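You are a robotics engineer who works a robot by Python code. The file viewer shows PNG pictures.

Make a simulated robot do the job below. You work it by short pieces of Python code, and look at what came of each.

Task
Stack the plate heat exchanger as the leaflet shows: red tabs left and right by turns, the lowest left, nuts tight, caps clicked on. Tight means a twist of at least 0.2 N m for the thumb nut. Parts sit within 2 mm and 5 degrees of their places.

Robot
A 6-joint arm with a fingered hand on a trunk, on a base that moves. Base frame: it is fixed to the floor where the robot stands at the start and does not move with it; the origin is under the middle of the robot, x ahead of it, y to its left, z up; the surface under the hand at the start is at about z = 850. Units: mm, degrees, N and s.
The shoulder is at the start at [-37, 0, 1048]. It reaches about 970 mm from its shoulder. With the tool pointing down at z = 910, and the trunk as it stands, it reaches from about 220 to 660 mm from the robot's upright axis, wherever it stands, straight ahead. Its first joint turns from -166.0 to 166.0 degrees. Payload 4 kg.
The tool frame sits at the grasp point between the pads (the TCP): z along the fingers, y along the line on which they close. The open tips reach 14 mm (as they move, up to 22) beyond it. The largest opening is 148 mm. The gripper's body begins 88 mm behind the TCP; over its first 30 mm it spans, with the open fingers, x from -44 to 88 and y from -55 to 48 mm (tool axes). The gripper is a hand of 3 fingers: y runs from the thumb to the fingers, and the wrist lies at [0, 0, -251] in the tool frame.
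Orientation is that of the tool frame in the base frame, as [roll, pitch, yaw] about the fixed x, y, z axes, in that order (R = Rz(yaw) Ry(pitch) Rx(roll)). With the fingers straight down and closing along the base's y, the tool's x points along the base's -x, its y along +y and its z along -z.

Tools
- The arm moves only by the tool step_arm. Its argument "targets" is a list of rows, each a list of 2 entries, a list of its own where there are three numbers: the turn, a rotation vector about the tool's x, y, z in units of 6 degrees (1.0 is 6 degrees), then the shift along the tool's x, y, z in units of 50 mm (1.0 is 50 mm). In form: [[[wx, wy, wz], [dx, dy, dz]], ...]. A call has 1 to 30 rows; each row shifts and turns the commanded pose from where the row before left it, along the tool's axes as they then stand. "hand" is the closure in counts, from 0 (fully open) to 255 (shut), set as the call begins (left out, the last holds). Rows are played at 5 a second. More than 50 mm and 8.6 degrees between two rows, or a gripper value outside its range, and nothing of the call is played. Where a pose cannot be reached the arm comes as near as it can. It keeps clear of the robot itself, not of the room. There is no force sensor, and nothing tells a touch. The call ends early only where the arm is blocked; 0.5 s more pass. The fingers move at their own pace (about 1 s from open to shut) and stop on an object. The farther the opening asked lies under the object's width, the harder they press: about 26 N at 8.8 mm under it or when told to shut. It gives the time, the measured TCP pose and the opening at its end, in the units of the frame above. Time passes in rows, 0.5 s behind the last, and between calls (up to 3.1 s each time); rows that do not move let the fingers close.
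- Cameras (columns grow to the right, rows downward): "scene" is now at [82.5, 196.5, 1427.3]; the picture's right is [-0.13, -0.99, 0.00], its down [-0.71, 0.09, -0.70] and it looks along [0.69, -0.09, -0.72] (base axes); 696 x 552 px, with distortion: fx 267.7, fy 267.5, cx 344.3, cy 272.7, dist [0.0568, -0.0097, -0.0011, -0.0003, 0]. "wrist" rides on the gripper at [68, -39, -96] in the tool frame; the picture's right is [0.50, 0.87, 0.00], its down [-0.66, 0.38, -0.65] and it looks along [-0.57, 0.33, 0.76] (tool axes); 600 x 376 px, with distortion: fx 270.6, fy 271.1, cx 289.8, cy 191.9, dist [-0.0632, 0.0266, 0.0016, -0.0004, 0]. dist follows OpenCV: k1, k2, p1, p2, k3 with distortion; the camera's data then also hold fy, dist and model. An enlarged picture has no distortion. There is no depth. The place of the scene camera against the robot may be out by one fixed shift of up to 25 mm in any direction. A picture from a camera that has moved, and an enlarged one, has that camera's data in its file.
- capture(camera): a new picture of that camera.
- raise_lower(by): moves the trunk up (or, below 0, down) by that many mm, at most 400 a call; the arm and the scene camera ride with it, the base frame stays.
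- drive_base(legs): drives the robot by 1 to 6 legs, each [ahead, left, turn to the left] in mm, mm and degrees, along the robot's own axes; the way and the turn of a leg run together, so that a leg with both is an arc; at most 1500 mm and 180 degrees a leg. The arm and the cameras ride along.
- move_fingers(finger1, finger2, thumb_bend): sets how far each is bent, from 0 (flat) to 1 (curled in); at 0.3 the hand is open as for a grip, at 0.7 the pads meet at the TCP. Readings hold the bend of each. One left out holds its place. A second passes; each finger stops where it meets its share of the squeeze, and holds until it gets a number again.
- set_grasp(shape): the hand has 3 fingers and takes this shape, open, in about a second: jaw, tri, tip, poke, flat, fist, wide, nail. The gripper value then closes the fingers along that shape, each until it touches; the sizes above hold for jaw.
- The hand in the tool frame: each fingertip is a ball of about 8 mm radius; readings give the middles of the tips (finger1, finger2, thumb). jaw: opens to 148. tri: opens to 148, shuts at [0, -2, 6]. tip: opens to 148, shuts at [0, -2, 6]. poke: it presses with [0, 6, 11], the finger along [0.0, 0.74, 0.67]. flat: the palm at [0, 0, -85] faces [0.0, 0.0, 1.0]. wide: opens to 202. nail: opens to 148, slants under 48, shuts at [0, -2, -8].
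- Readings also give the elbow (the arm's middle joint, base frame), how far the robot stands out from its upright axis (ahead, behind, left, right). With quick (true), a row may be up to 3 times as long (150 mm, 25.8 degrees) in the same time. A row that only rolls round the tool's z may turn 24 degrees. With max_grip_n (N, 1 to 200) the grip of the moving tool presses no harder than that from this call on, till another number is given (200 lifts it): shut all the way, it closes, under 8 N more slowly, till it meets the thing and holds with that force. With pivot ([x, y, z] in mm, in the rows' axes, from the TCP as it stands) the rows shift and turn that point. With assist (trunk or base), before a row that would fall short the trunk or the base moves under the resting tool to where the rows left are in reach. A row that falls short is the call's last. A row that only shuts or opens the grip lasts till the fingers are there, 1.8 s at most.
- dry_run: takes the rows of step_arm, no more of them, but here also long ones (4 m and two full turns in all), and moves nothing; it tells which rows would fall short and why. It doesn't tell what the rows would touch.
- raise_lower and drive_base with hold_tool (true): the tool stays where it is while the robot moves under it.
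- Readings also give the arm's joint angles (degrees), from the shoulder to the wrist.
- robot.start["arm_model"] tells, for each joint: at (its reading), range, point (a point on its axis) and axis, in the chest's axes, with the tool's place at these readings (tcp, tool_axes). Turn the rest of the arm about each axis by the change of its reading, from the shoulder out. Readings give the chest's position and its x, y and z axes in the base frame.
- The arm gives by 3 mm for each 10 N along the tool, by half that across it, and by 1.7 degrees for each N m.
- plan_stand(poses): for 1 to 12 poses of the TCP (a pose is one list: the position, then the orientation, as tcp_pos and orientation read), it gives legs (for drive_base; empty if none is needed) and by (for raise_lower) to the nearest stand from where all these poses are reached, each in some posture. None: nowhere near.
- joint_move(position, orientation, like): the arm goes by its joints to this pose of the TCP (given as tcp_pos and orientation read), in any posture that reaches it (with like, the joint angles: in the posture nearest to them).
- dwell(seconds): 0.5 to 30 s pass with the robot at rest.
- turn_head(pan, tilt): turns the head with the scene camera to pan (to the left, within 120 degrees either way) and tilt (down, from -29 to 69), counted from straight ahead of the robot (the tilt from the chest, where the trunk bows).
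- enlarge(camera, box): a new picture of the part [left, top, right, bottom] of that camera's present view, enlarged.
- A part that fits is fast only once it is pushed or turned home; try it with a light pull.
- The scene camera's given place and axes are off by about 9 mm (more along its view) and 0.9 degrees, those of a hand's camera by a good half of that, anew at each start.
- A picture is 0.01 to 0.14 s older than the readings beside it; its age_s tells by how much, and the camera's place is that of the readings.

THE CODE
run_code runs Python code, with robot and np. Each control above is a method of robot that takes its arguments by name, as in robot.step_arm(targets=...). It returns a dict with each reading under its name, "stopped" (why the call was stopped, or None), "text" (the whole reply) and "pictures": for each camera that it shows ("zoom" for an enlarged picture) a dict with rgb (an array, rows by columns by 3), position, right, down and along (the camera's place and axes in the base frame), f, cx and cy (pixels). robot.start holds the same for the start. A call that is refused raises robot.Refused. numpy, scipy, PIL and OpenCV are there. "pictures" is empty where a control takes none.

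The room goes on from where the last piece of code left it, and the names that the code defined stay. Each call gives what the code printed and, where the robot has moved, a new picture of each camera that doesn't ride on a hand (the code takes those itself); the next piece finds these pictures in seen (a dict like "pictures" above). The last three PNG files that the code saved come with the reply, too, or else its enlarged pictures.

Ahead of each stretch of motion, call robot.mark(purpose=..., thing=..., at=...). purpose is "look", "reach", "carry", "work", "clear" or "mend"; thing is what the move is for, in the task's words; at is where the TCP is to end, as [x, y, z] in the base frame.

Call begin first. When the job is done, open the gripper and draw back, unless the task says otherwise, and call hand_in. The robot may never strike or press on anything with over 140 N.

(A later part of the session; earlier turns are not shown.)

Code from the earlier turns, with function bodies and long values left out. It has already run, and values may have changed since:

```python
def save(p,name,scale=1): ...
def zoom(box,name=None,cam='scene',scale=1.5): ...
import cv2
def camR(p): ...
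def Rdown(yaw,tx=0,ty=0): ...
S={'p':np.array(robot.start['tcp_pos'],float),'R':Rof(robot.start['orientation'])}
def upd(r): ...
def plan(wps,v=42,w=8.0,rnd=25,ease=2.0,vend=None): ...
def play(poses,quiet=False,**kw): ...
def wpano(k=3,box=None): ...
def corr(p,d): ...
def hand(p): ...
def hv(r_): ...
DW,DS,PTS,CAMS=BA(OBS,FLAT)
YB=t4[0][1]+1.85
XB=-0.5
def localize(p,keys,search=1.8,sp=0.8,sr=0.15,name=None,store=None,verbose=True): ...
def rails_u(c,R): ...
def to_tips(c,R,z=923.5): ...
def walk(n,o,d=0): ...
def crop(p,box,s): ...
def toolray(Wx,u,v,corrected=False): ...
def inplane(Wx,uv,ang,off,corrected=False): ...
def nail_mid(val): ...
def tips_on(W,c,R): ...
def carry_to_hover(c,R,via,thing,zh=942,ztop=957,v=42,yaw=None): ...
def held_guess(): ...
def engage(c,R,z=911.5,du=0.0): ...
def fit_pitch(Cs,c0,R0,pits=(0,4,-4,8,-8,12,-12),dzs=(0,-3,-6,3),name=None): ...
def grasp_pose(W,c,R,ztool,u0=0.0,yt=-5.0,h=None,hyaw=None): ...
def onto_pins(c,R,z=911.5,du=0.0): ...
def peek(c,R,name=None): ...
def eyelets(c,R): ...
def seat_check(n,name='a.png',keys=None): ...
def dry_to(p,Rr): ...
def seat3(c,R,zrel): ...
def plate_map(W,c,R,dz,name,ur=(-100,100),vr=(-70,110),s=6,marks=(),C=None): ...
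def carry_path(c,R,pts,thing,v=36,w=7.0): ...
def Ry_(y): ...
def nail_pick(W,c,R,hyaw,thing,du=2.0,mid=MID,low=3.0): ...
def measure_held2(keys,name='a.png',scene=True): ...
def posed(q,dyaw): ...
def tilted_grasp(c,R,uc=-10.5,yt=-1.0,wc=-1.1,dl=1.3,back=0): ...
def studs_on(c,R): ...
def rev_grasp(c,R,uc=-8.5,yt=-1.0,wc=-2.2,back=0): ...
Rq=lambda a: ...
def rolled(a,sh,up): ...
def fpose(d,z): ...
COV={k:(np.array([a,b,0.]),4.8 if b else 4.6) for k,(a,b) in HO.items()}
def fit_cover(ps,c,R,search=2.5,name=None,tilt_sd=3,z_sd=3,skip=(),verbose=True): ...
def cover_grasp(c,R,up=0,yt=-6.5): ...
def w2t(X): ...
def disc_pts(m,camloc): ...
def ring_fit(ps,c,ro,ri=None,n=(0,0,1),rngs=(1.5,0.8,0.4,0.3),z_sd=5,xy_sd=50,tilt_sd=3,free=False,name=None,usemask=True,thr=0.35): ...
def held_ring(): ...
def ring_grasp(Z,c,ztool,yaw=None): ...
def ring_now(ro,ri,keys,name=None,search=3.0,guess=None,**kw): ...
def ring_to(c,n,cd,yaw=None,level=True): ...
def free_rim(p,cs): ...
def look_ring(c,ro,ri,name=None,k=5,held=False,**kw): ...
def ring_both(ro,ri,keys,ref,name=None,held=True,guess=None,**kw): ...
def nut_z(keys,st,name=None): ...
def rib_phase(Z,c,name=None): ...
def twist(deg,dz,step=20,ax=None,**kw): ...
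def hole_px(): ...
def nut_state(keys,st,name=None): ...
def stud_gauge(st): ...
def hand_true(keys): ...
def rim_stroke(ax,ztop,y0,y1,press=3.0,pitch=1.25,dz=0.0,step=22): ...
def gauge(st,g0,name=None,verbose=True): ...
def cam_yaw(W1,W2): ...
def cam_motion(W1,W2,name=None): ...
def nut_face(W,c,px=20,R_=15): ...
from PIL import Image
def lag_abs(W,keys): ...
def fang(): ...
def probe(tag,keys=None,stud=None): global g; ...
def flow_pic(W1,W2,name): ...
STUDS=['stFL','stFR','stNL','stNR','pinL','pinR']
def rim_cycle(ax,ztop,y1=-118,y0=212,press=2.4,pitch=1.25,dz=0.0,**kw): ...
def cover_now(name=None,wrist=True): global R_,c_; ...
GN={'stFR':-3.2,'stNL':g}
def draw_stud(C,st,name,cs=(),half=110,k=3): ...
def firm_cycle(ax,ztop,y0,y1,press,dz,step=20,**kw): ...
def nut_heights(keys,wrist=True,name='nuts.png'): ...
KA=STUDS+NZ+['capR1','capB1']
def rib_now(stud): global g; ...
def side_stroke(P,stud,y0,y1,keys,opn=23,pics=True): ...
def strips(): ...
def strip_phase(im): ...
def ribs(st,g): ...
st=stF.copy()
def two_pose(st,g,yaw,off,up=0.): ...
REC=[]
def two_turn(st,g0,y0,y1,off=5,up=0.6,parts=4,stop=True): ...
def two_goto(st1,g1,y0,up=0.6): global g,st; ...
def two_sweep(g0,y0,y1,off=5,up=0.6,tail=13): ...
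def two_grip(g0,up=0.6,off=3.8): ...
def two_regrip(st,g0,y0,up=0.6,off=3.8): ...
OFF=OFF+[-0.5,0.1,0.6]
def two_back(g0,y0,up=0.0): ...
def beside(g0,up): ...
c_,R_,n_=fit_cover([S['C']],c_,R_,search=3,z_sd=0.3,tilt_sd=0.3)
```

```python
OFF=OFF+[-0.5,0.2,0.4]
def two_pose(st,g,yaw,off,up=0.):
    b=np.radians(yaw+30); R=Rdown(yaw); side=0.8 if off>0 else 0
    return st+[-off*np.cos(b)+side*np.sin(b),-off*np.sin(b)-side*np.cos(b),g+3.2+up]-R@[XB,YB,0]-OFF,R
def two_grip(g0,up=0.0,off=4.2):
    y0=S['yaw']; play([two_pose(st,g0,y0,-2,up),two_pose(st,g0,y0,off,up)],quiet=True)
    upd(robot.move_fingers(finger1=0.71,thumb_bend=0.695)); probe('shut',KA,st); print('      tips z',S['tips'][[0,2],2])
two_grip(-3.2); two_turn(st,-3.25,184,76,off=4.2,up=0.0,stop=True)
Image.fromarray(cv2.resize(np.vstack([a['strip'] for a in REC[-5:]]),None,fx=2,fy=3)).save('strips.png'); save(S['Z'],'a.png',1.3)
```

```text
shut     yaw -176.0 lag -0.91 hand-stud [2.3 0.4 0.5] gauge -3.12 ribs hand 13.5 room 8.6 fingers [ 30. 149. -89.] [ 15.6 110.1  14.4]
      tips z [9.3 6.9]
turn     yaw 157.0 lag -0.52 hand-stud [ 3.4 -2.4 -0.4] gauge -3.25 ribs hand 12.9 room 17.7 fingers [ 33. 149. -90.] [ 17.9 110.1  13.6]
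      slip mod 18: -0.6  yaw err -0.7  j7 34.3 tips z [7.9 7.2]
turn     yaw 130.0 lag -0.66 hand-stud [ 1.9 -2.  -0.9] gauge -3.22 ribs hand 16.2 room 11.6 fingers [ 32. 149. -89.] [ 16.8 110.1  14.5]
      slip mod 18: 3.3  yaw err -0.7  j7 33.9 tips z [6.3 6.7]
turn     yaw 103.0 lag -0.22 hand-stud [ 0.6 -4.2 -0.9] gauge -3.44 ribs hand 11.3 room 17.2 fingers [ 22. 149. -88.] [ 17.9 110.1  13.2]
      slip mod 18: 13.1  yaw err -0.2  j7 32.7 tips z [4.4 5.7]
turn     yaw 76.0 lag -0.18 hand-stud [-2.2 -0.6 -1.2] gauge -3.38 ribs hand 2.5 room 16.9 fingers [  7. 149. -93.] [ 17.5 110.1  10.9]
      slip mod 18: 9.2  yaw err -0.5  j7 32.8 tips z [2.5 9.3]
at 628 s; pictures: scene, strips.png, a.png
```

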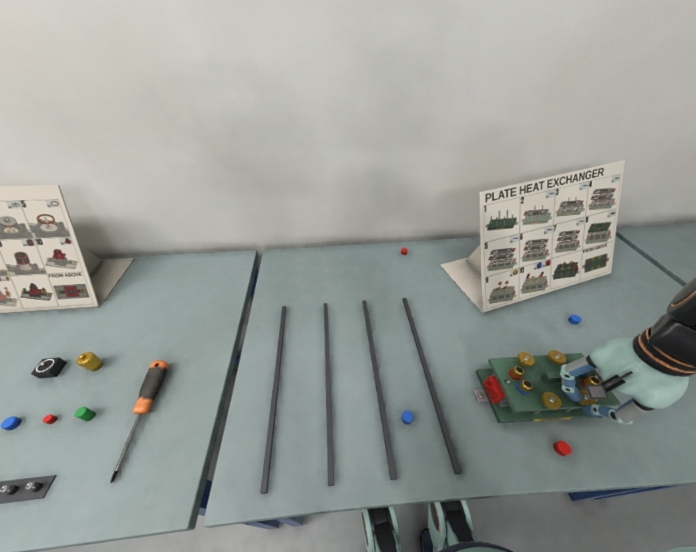

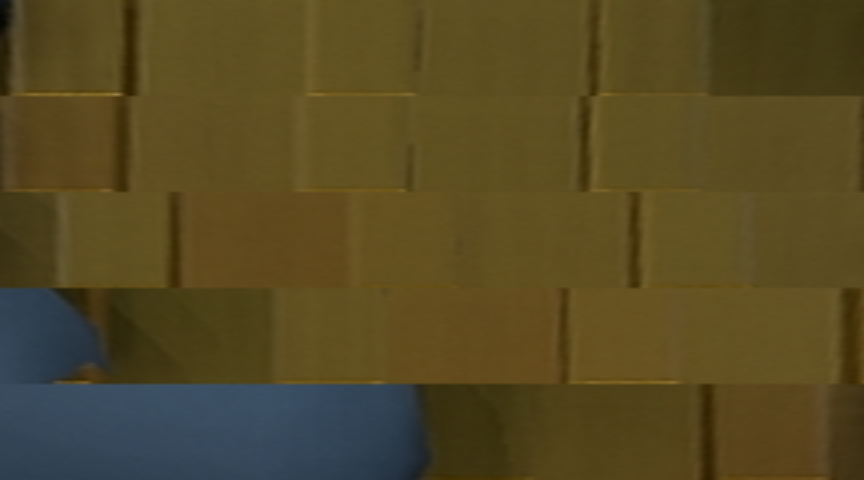

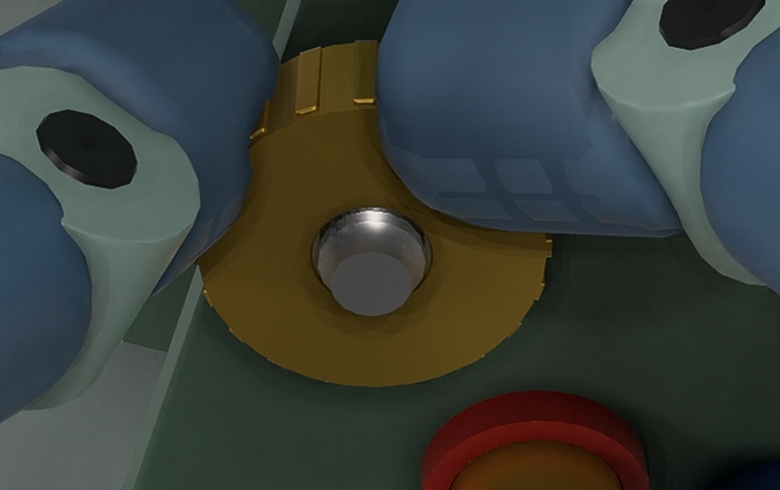

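```python
GN['stNR']=-3.41; g=-3.4
robot.mark(purpose='reach',thing='first thumb nut',at=[*map(float,PTS['stFR']+[0,0,0.5])])
two_goto(PTS['stFR'],-3.1,40,up=0.3); e=beside(-3.1,0.3); save(S['W'],'w_now.png',0.6)
```

```text
beside   yaw 40.0 lag -0.61 hand-stud [ 4.4  8.  -0.1] gauge -4.04 ribs hand 0.0 room 12.0 fingers [ 29. 149. -91.] [ 19.  110.1  19.3]
      off by [ 1.3 -0.4 -0.5] j7 4.7
      off by [ 1.1 -0.6 -0.8] OFF [ 1.3 -0.2 -2.6] read-cmd [ 0.7 -0.7 -3.7]
at 632 s; pictures: scene, w_now.png
```

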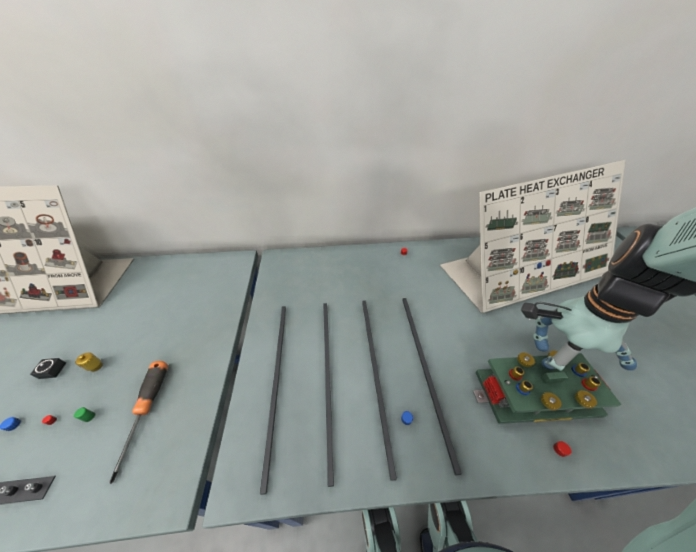

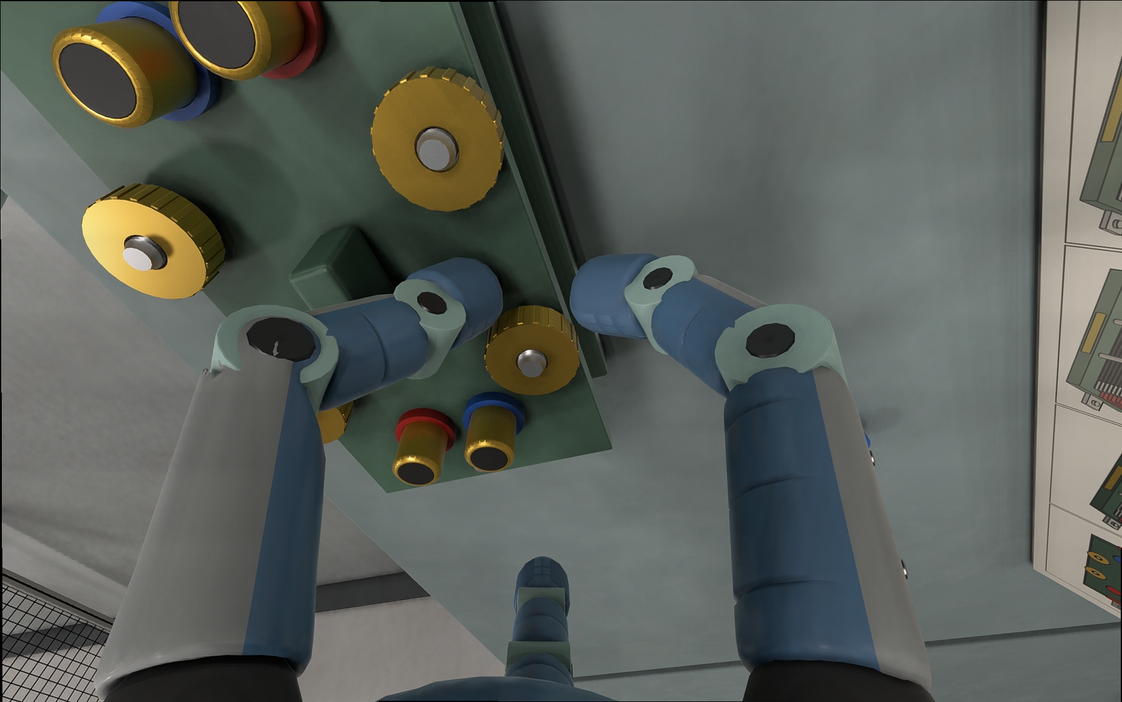

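```python
OFF=OFF+[1.1,-0.5,-0.6]; g=-3.1
robot.mark(purpose='work',thing='first thumb nut',at=[*map(float,st+[0,0,0.4])])
two_grip(-3.1,up=0.3); g=-3.1; two_turn(st,-3.15,40,-68,off=4.2,up=0.3,stop=True)
Image.fromarray(cv2.resize(np.vstack([a['strip'] for a in REC[-5:]]),None,fx=2,fy=3)).save('strips.png'); save(S['Z'],'a.png',1.3)
```

```text
shut     yaw 40.0 lag -0.69 hand-stud [-0.9 -3.2  1.7] gauge -2.90 ribs hand 5.1 room 17.6 fingers [ 33. 149. -90.] [ 16.  110.1  16.5]
      tips z [8.7 9.2]
turn     yaw 13.0 lag -0.62 hand-stud [-1.2 -2.6  1.5] gauge -3.13 ribs hand 4.0 room 7.3 fingers [ 32. 149. -89.] [ 15.5 110.1  17.7]
      slip mod 18: -1.1  yaw err -0.5  j7 42.0 tips z [9.5 9. ]
turn     yaw -14.0 lag 0.41 hand-stud [-2.  -1.5  1.6] gauge -3.25 ribs hand 8.8 room 2.7 fingers [ 27. 149. -88.] [ 13.6 110.1  16.4]
      slip mod 18: 4.8  yaw err -0.5  j7 41.9 tips z [8.9 8.9]
turn     yaw -41.0 lag 0.86 hand-stud [-6.6 -0.7 -0.6] gauge -3.28 ribs hand 2.7 room 6.3 fingers [ 23. 149. -91.] [ 17.4 110.1  17.1]
      slip mod 18: 11.9  yaw err -0.4  j7 42.1 tips z [8.9 9.1]
at 638 s; pictures: scene, strips.png, a.png
```

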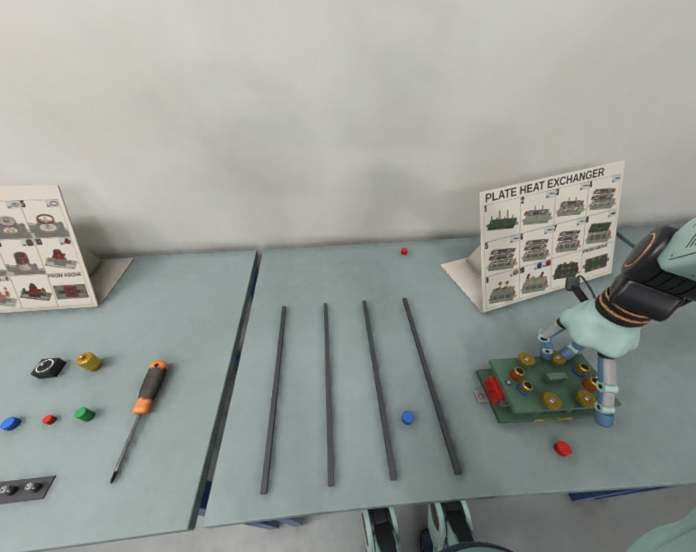

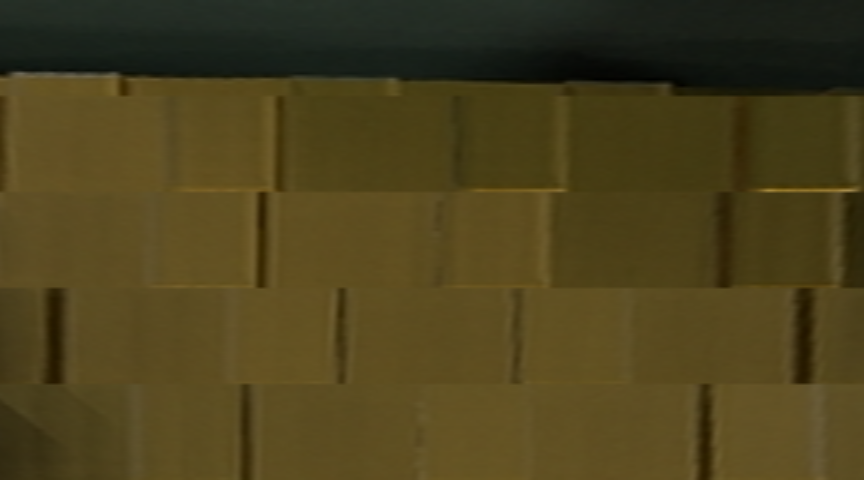

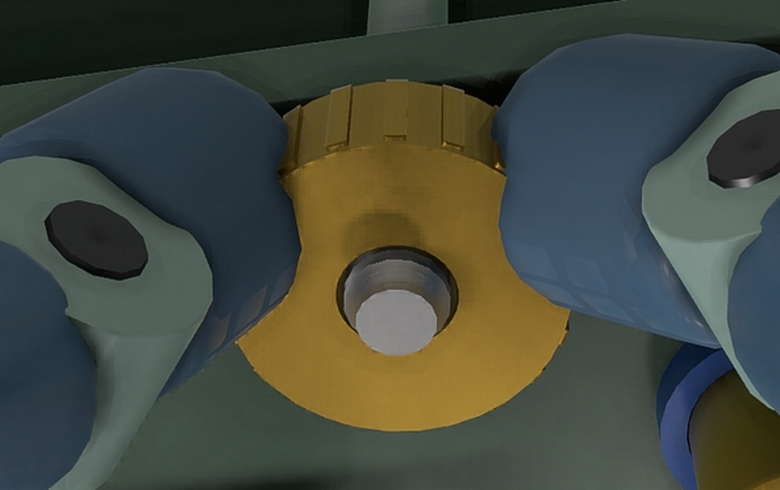

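```python
two_turn(st,-3.2,-41,-68,off=4.2,up=0.3,parts=2,stop=False)
Image.fromarray(cv2.resize(np.vstack([a['strip'] for a in REC[-3:]]),None,fx=2,fy=3)).save('strips.png'); save(S['Z'],'a.png',1.3)
```

```text
turn     yaw -54.5 lag -0.41 hand-stud [-5.1  2.3  2.2] gauge -3.24 ribs hand 16.5 room 6.4 fingers [ 46. 149. -91.] [ 16.1 110.1  17.1]
      slip mod 18: -4.2  yaw err -0.5  j7 42.1 tips z [8.8 9.1]
turn     yaw -68.0 lag -0.48 hand-stud [-1.5 -0.8  1.7] gauge -3.31 ribs hand 12.5 room 6.2 fingers [ 37. 149. -90.] [ 13.6 110.1  15.7]
      slip mod 18: -4.0  yaw err -0.6  j7 42.7 tips z [8.7 8.5]
at 640 s; pictures: scene, strips.png, a.png
```

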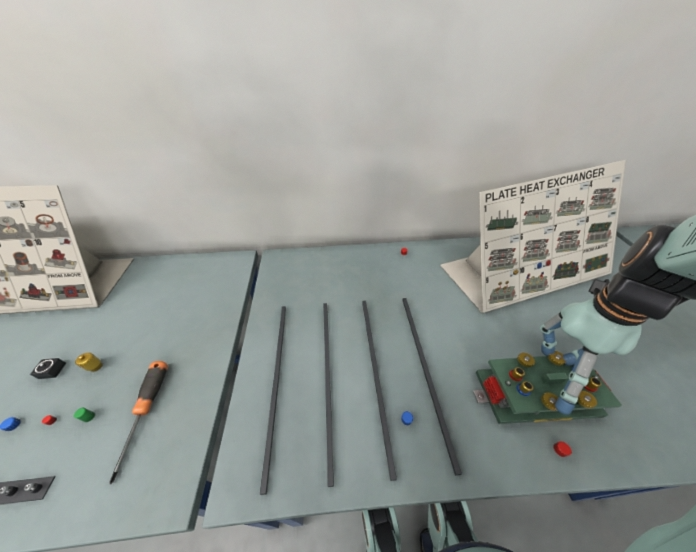

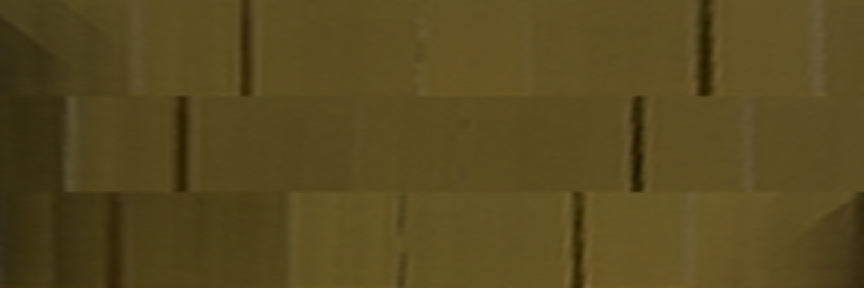

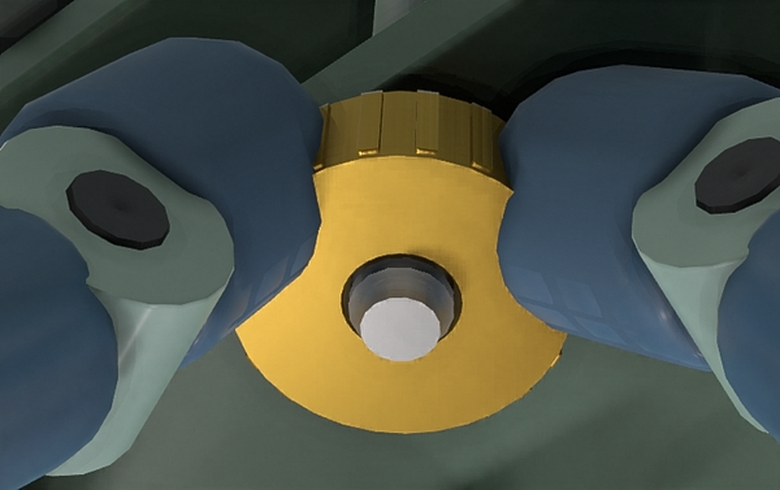

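```python
GN['stFR']=-3.32; g=-3.3
upd(robot.move_fingers(finger1=0.625,thumb_bend=0.625))
a=two_pose(st,g,-65,-1,0.3); st=PTS['stFL'].copy(); g=-3.19
def three_pose(st,g,yaw,up=0.): R=Rdown(yaw); return st+[0,0,g+3.0+up]-R@[XB,YB,0]-OFF,R
robot.mark(purpose='reach',thing='third thumb nut',at=[*map(float,st+[0,0,0.])])
play([a,(a[0]+[0,0,16],Rdown(-62)),(a[0]+[0,6,33],Rdown(-57))],quiet=True)
b=three_pose(st,g,-29)
ps=plan([(b[0]+[0,-12,34],Rdown(-36)),(b[0]+[0,0,26],b[1]),(b[0]+[0,0,12],b[1],10)],v=14,w=8,ease=1.5); print(len(ps))
play(ps,hand=hv(23.5),max_grip_n=200); S['yaw']=-29
def centre(up):
    hc,hR=hand_true(KA); e=hc-(st+[0,0,g+3.0+up]); print('      off by',e.round(1),fang()); return e
e=centre(12); save(S['W'],'w_now.png',0.6)
```

```text
7
time_s: 644.2 | tcp_pos: [446.2, 143.2, 941.1] | orientation: [179.9, 0.0, -30.0] | gripper_width: 32.3 | bend: [0.62, 0.59, 0.62] | fingertips: [[18.4, 10.4, 5.9], [-24.8, 14.4, 5.8], [-0.5, -23.0, 5.8]] | joint angles: [32.9, 0.1, 0.0, 126.6, 7.8, 44.8, 81.7] | robot x, y, heading: [170.1, 329.8, -0.1] | stopped: None
   err [ 0.9  -1.73 -3.44] [-0.1 -0.   1. ]
  loc [-1.22 -2.89 -2.04 -0.09  0.12  0.56] {'stFL': 7.1, 'stNL': 17.1, 'stNR': 0.8, 'pinR': 14.3, 'nzLF': 0.6, 'nzLN': 0.7}
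      off by [ 3.  -1.  -0.3] (array([ 29., 150., -91.]), array([21.1, 28.7, 23. ]))
at 644 s; pictures: scene, w_now.png
```

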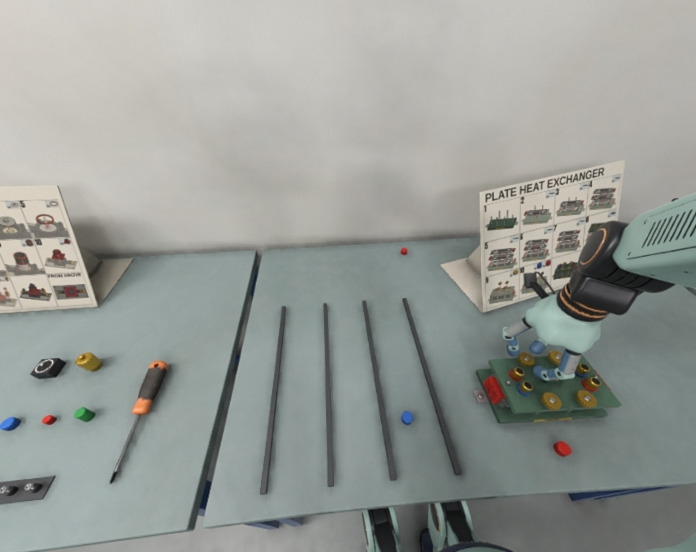

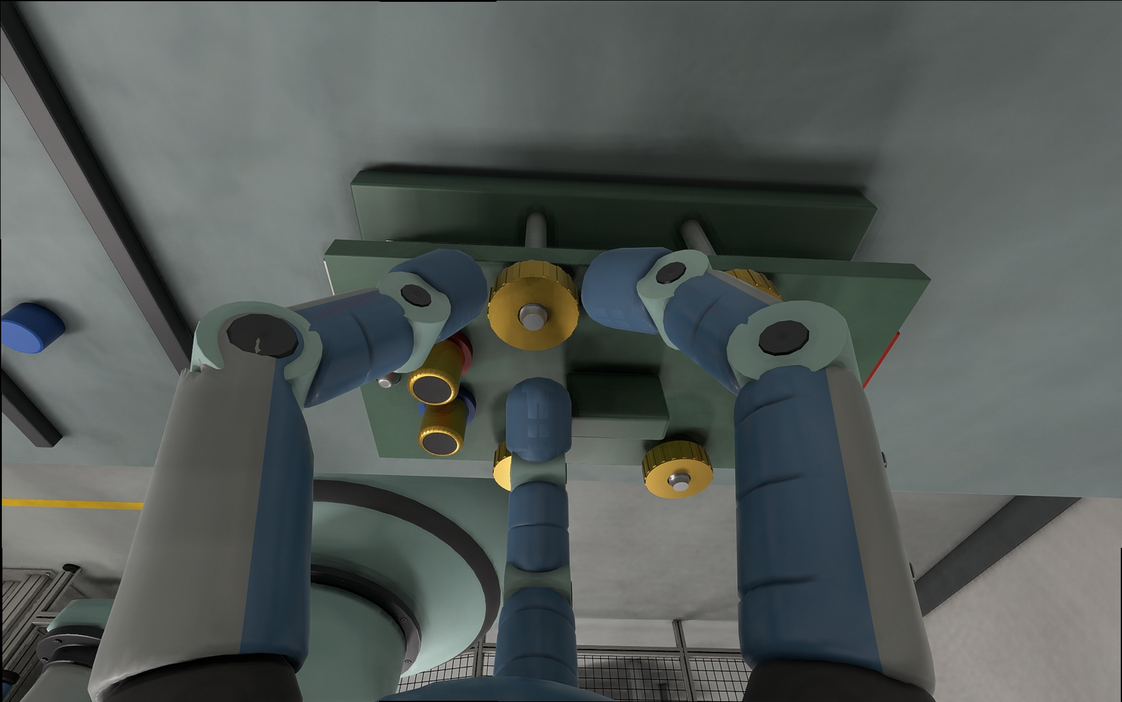

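```python
def set_nozzles():
    for k,nm in(('nLF','nzLF'),('nLN','nzLN'),('nRF','nzRF'),('nRN','nzRN')): PTS[nm]=c_+R_@COV[k][0]
S['C']=localize(corr(S['W'],DW),['stFL','stNR','pinL','capB2'],search=4,sp=2,sr=0.3,name='loc.png'); cover_now(); set_nozzles()
e=centre(12); g_=gauge(st,g)
```

```text
loc [-1.17 -1.3  -1.24  0.11  0.04  0.05] {'stFL': 0.1, 'stNR': 0.1, 'capB2': 0.0}
  loc [ 1.31  0.44  0.09  0.04 -0.05  0.05] {'stFL': 0.3, 'stFR': 0.1, 'stNL': 0.4, 'stNR': 0.4, 'pinL': 0.8, 'pinR': 0.5}
  cover [407.08 117.12 911.86] [-0.08 -0.07 86.84] {'nLF0': 0.2, 'nLN0': 0.1, 'nRF0': 0.1, 'nRN0': 0.1, 'nLF1': 0.0, 'nLN1': 0.1}
  loc [-1.03 -1.48 -1.26  0.05 -0.02 -0.08] {'stFL': 0.3, 'stNL': 15.0, 'stNR': 0.6, 'pinR': 0.6, 'nzLF': 0.2, 'nzLN': 0.2}
      off by [ 1.7 -0.8 -0.2] (array([ 29., 150., -91.]), array([21.1, 28.7, 23. ]))
  gauge -3.14 (36/51, stud 0.9) stud in tool [-1.8  0.1 11.7] yaw cmd -29.0 cam -30.02 ribs in hand 4.7 in room 1.8 tips [[18.4, 10.4, 5.9], [-24.8, 14.4, 5.8], [-0.5, -23.0, 5.8]]
at 644 s; pictures: loc.png
```

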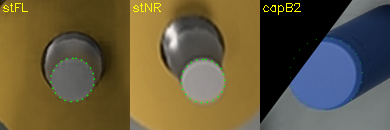

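```python
OFF=OFF+[1.5,-0.7,-0.2]; g=-3.19; P=three_pose(st,g,-42)[0]
robot.mark(purpose='work',thing='third thumb nut',at=[*map(float,st+[0,0,0.])])
play([(P+[0,0,6],Rdown(-30)),(P,Rdown(-30))],quiet=True); S['yaw']=-30; S['strips']=[]; e=centre(0)
for k in range(4):
    tn=side_stroke(P,st,-30,-57,KA)
    if abs(tn[1])<5: break
strips(); probe('end',KA,st)
```

```text
loc [-0.19 -0.93 -1.29 -0.01  0.1   0.04] {'stFL': 0.1, 'stFR': 31.0, 'stNR': 0.1, 'pinL': 0.4, 'pinR': 38.8, 'nzLF': 0.2, 'nzLN': 0.2, 'capR1': 12.0}
      off by [ 0.3 -0.6  0.6] (array([ 31., 149., -89.]), array([22.6, 22.7, 24.3]))
t 648.2 nut turned 13.2 + 10.9 of 13.5 each | j7 [51.9, np.float64(52.1), np.float64(51.8)] | yaw err [np.float64(-0.5), np.float64(-0.8), np.float64(-0.5)] | gauge [-3.14, -3.22, -3.33] | room 13.6 [ 29. 150. -90.] [16.5 17.4 18.2]
t 653.2 nut turned 5.7 + 11.3 of 13.5 each | j7 [52.2, np.float64(51.8), np.float64(51.7)] | yaw err [np.float64(-1.0), np.float64(-0.6), np.float64(-0.5)] | gauge [-3.26, -3.16, -3.27] | room 14.8 [ 23. 142. -91.] [17.4 17.6 17.2]
t 658.6 nut turned 0.9 + -0.2 of 13.5 each | j7 [52.1, np.float64(51.8), np.float64(51.9)] | yaw err [np.float64(-0.7), np.float64(-0.5), np.float64(-0.8)] | gauge [-3.22, -3.27, -3.21] | room 14.0 [ 13. 134. -88.] [16.3 16.9 17.2]
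end      yaw -57.0 lag -0.82 hand-stud [ 0.6 -0.5 -1.1] gauge -3.21 ribs hand 8.3 room 14.0 fingers [ 13. 134. -88.] [16.3 16.9 17.2]
at 659 s; pictures: scene, strips.png
```

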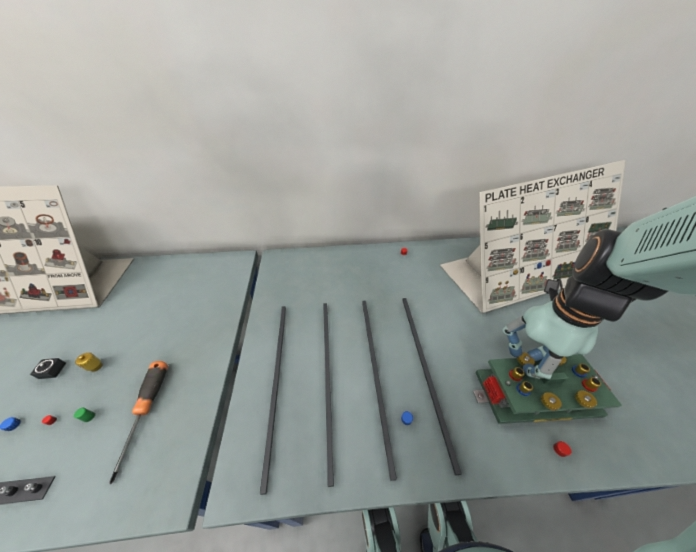

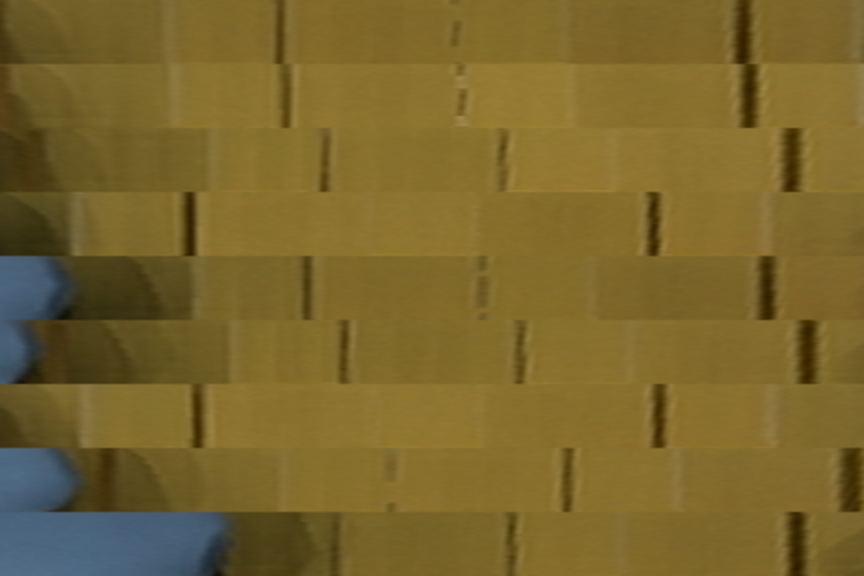

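```python
save(REC[-1]['W'],'w_now.png',0.7); save(S['Z'],'a.png',1.3); print(S['tips'])
Sp=zoom([490,325,570,388],cam='scene'); save(Sp,'sc.png',1.3)
```

```text
[[ 15.9   3.6   5.5]
 [-11.8  12.1   4.9]
 [  0.6 -17.2   3.9]]
at 659 s; pictures: w_now.png, a.png, sc.png
```

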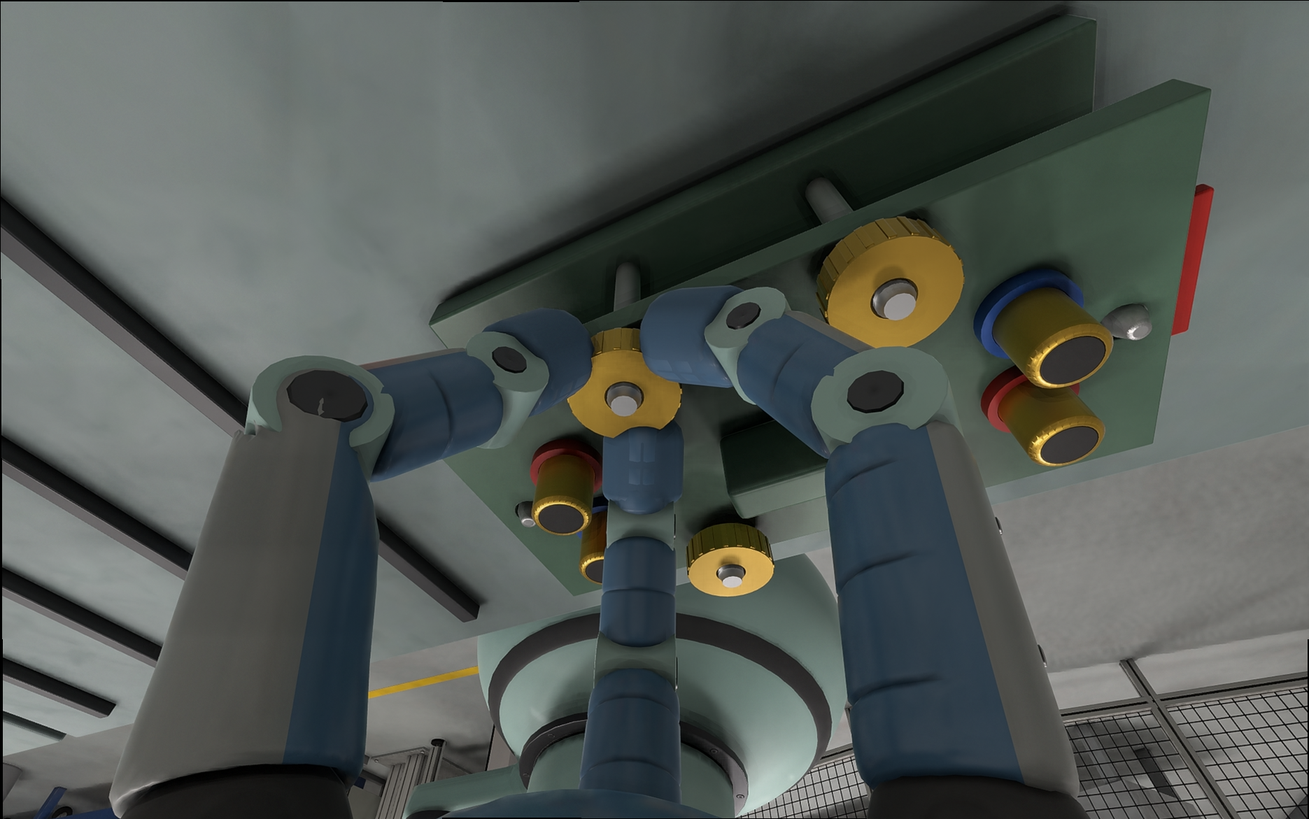

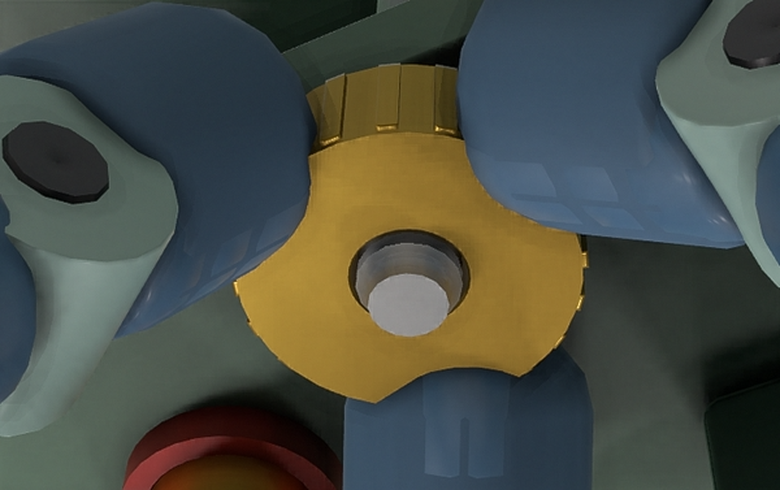

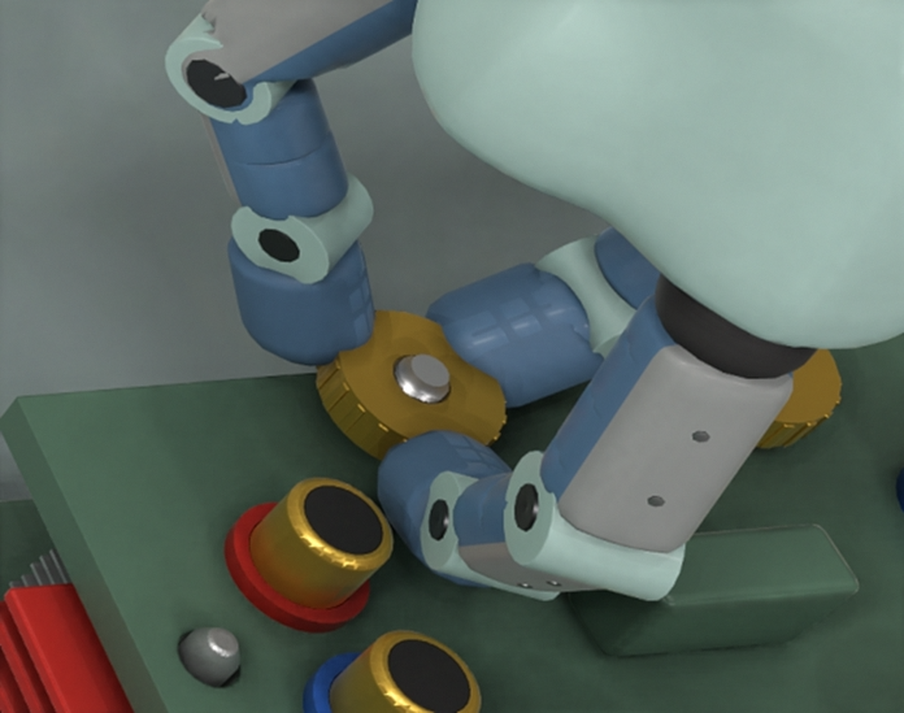

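```python
play([(P,Rdown(-62)),(P,Rdown(-67))],quiet=True); S['yaw']=-67; probe('more',KA,st); WA=REC[-1]['W']; rA=S['r']
play([(P+[0,0,0.05],Rdown(-67))],hand=hv(21),max_grip_n=200,quiet=True); probe('open',KA,st); cam_motion(WA,REC[-1]['W'])
print(rA['time_s'],S['r']['time_s'],rA['orientation'],S['r']['orientation'],rA['joint angles'],S['r']['joint angles'])
```

```text
more     yaw -67.0 lag -1.21 hand-stud [ 1.2 -1.3  4.1] gauge -4.37 ribs hand 0.0 room 12.5 fingers [ 56. 170. -88.] [12.  16.9 10.8]
open     yaw -67.0 lag -0.89 hand-stud [-0.8 -3.5  4.3] gauge -3.35 ribs hand 0.4 room 11.3 fingers [ 29. 149. -94.] [22.8 22.8 13. ]
  hand turned [-0.19 -0.35 -0.61] shifted [-1.93 -2.13  5.87] n 173 median res 0.13
659.5 660.6 [-179.9, 0.0, -67.5] [-179.7, -0.2, -68.0] [33.2, 1.1, 0.0, 127.4, 8.4, 43.1, 118.4] [33.4, 0.7, 0.0, 127.5, 8.4, 43.1, 118.7]
at 661 s; pictures: scene, 6428_zoom.png, 6429_zoom.png, 6430_zoom.png
```

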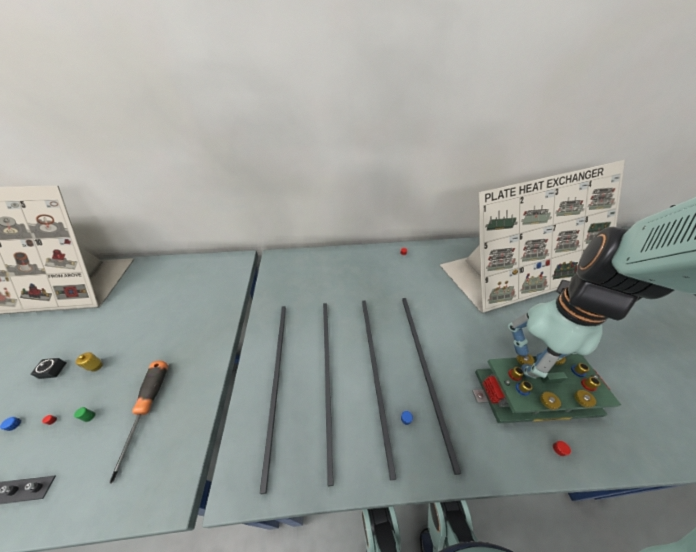

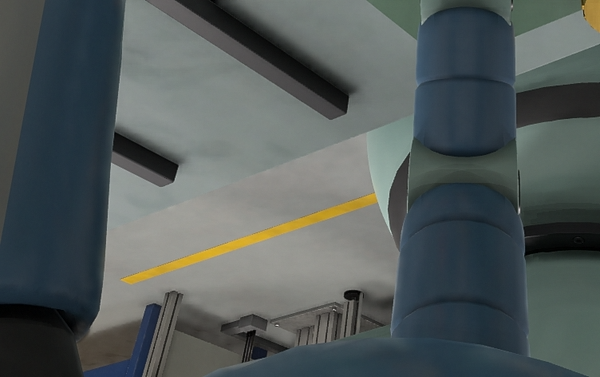

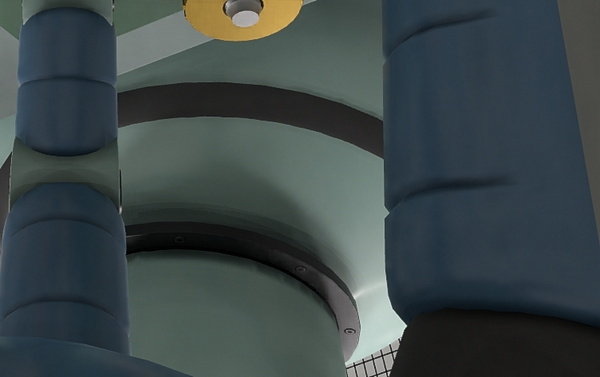

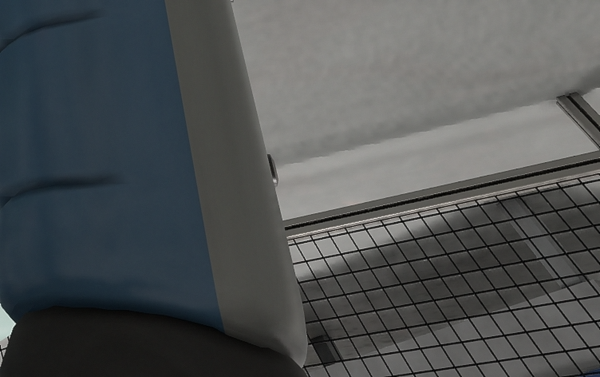

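```python
print(REC[-2]['W']['tips'],S['tips'],S['mp']-S['p'])
Image.fromarray(np.hstack([cv2.resize(a['W']['rgb'][250:800,500:1300],None,fx=0.9,fy=0.9,interpolation=cv2.INTER_AREA) for a in REC[-2:]])).save('a.png')
Sp=zoom([490,325,570,388],cam='scene'); save(Sp,'sc.png',1.3)
```

```text
[[  6.8   9.9   3.6]
 [-16.6   2.9   3.8]
 [  0.4 -10.8   0.7]] [[ 20.   11.    5.7]
 [-19.5  11.8   5.7]
 [ -0.8 -13.    2.2]] [ 0.7  -4.09  1.41]
at 661 s; pictures: a.png, sc.png
```

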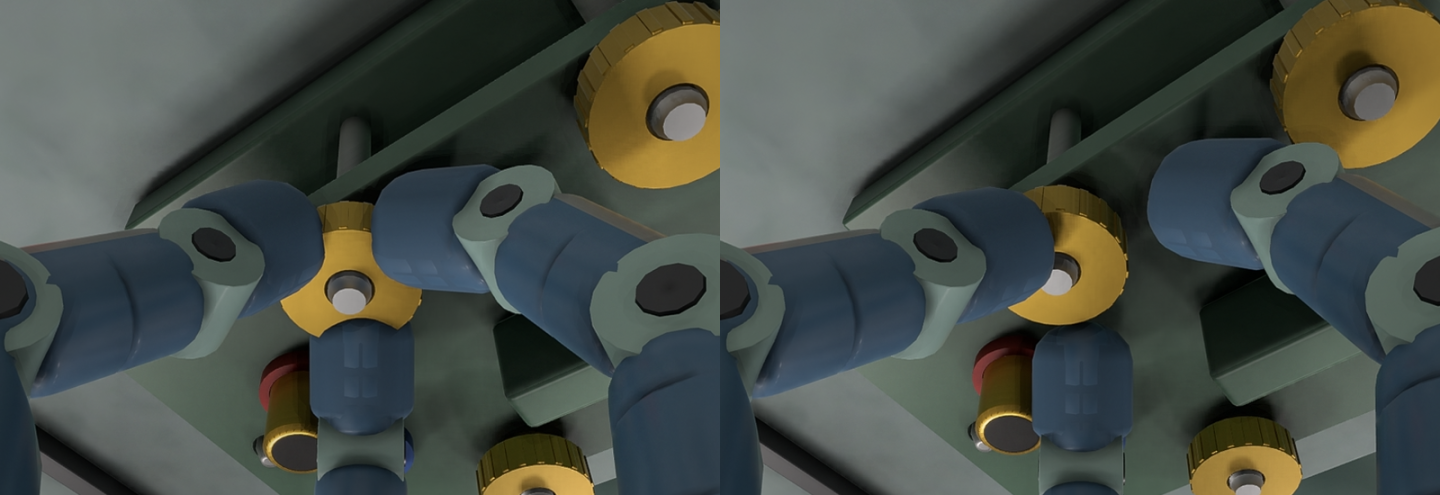

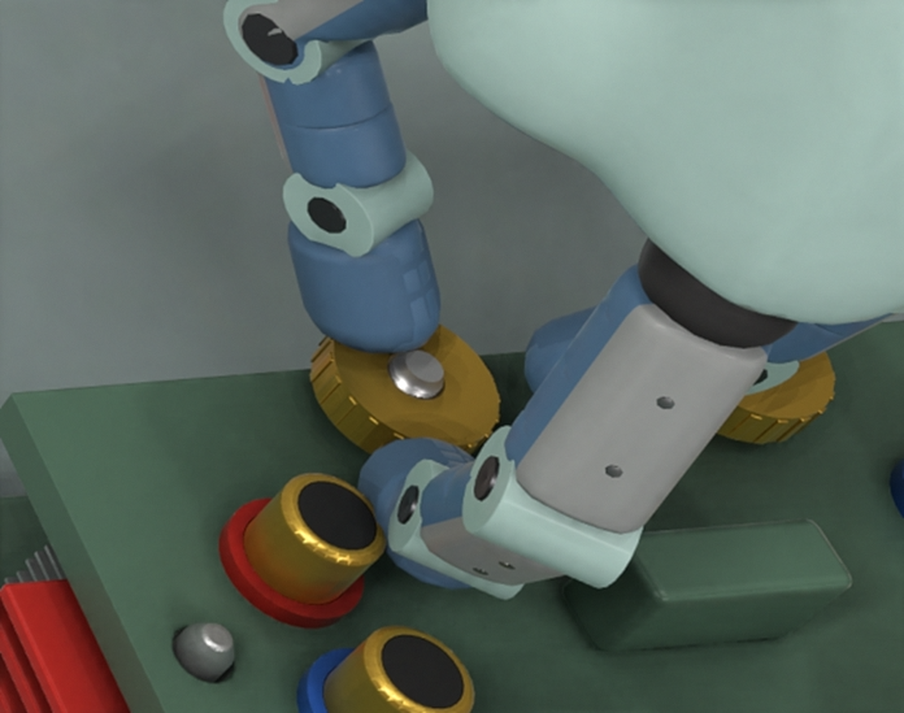

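```python
GN['stFL']=-3.34
def three_goto(st1,g1,y0):
    global st,g
    a=S['p'].copy(); ya=S['yaw']; b=three_pose(st1,g1,y0,-0.5); d=b[0]-a; d[2]=0
    shut=np.linalg.norm(S['tips'][:,:2],axis=1).mean()<19
    ps=([(a+[0,0,0.3],Rdown(ya+2))] if shut else [])+plan([(a+[0,0,27],Rdown(ya+4),13),(b[0]+[0,0,28],b[1]),(b[0]+[0,0,11],b[1],11)],v=26,w=8,ease=1.5)
    play(ps,hand=hv(23),max_grip_n=200,quiet=True,quick=True); st=st1.copy(); g=g1; S['yaw']=y0; return centre(10.5)
robot.mark(purpose='reach',thing='fourth thumb nut',at=[*map(float,PTS['stNR']+[0,0,0.])])
e=three_goto(PTS['stNR'],-3.4,-89); g_=gauge(st,g); save(S['W'],'w_now.png',0.6)
```

```text
loc [-1.81 -1.01 -1.66  0.02  0.03 -0.01] {'stFL': 35.5, 'stFR': 0.7, 'stNL': 0.4, 'stNR': 0.3, 'pinR': 1.5, 'nzLF': 35.0, 'nzLN': 0.2, 'nzRF': 0.7, 'nzRN': 0.6, 'capR1': 0.6}
      off by [-0.6 -0.9  0.9] (array([ 29., 150., -92.]), array([22.8, 21.3, 23.1]))
  gauge -3.19 (45/53, stud 1.5) stud in tool [-0.5 -0.8 10.4] yaw cmd -89.0 cam -89.63 ribs in hand 8.6 in room 17.7 tips [[20.0, 11.0, 5.7], [-18.4, 10.8, 5.6], [-0.9, -23.1, 6.3]]
at 663 s; pictures: scene, w_now.png
```

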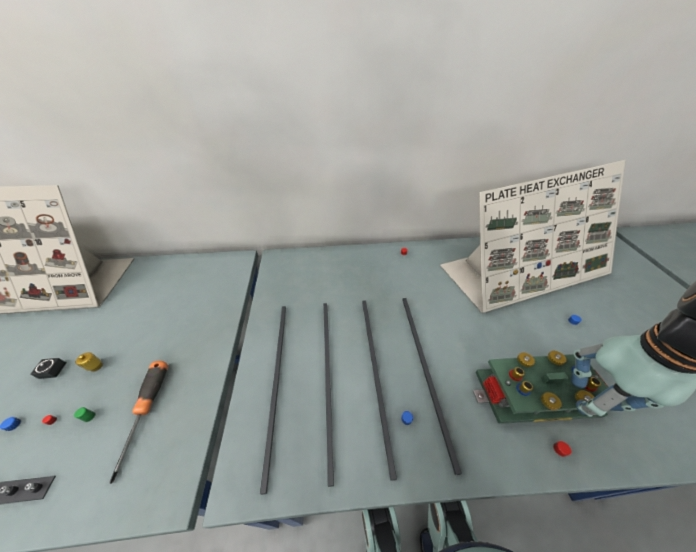

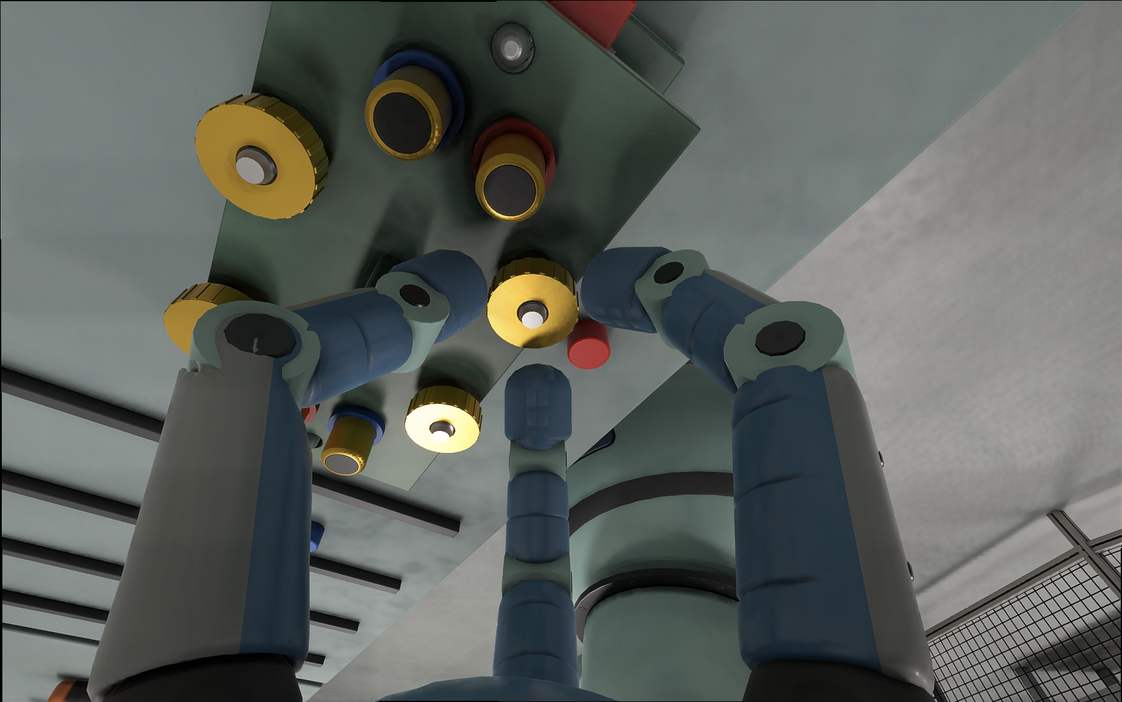

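```python
def finish(y0,y1,e):
    global OFF,P,g
    OFF=OFF+0.9*e; g0=g; P=three_pose(st,g,(y0+y1)/2,-0.5)[0]
    play([(P+[0,0,5],Rdown(y0)),(P,Rdown(y0))],quiet=True); S['yaw']=y0; S['strips']=[]
    for k in range(5):
        g=g0; tn=side_stroke(P,st,y0,y1,KA)
        if abs(tn[0])+abs(tn[1])<5: break
    g=g0; strips(); probe('end',KA,st); save(S['Z'],'a.png',1.0); g=g0
robot.mark(purpose='work',thing='fourth thumb nut',at=[*map(float,st+[0,0,-0.8])])
finish(-89,-117,e)
```

```text
t 667.2 nut turned 7.1 + 0.5 of 14.0 each | j7 [32.7, np.float64(32.4), np.float64(32.5)] | yaw err [np.float64(-0.5), np.float64(-0.7), np.float64(-0.6)] | gauge [-3.29, -3.38, -3.3] | room 15.9 [ 17.  88. -92.] [15.2 12.5 14.6]
t 672.4 nut turned -0.4 + 7.7 of 14.0 each | j7 [33.0, np.float64(32.4), np.float64(31.8)] | yaw err [np.float64(-1.0), np.float64(-0.4), np.float64(0.0)] | gauge [-3.22, -3.29, -2.07] | room 8.2 [ 21. 127. -90.] [15.7 13.7 16.9]
t 678.1 nut turned -0.4 + 1.0 of 14.0 each | j7 [33.2, np.float64(33.5), np.float64(32.7)] | yaw err [np.float64(-1.3), np.float64(-1.2), np.float64(-0.7)] | gauge [-3.19, -3.43, -3.35] | room 16.1 [  7. 105. -92.] [19.2 14.7 18.2]
end      yaw -117.0 lag -0.67 hand-stud [-0.8  2.6 -2.8] gauge -3.35 ribs hand 16.6 room 16.0 fingers [  7. 105. -92.] [19.2 14.7 18.2]
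at 678 s; pictures: scene, strips.png, a.png
```

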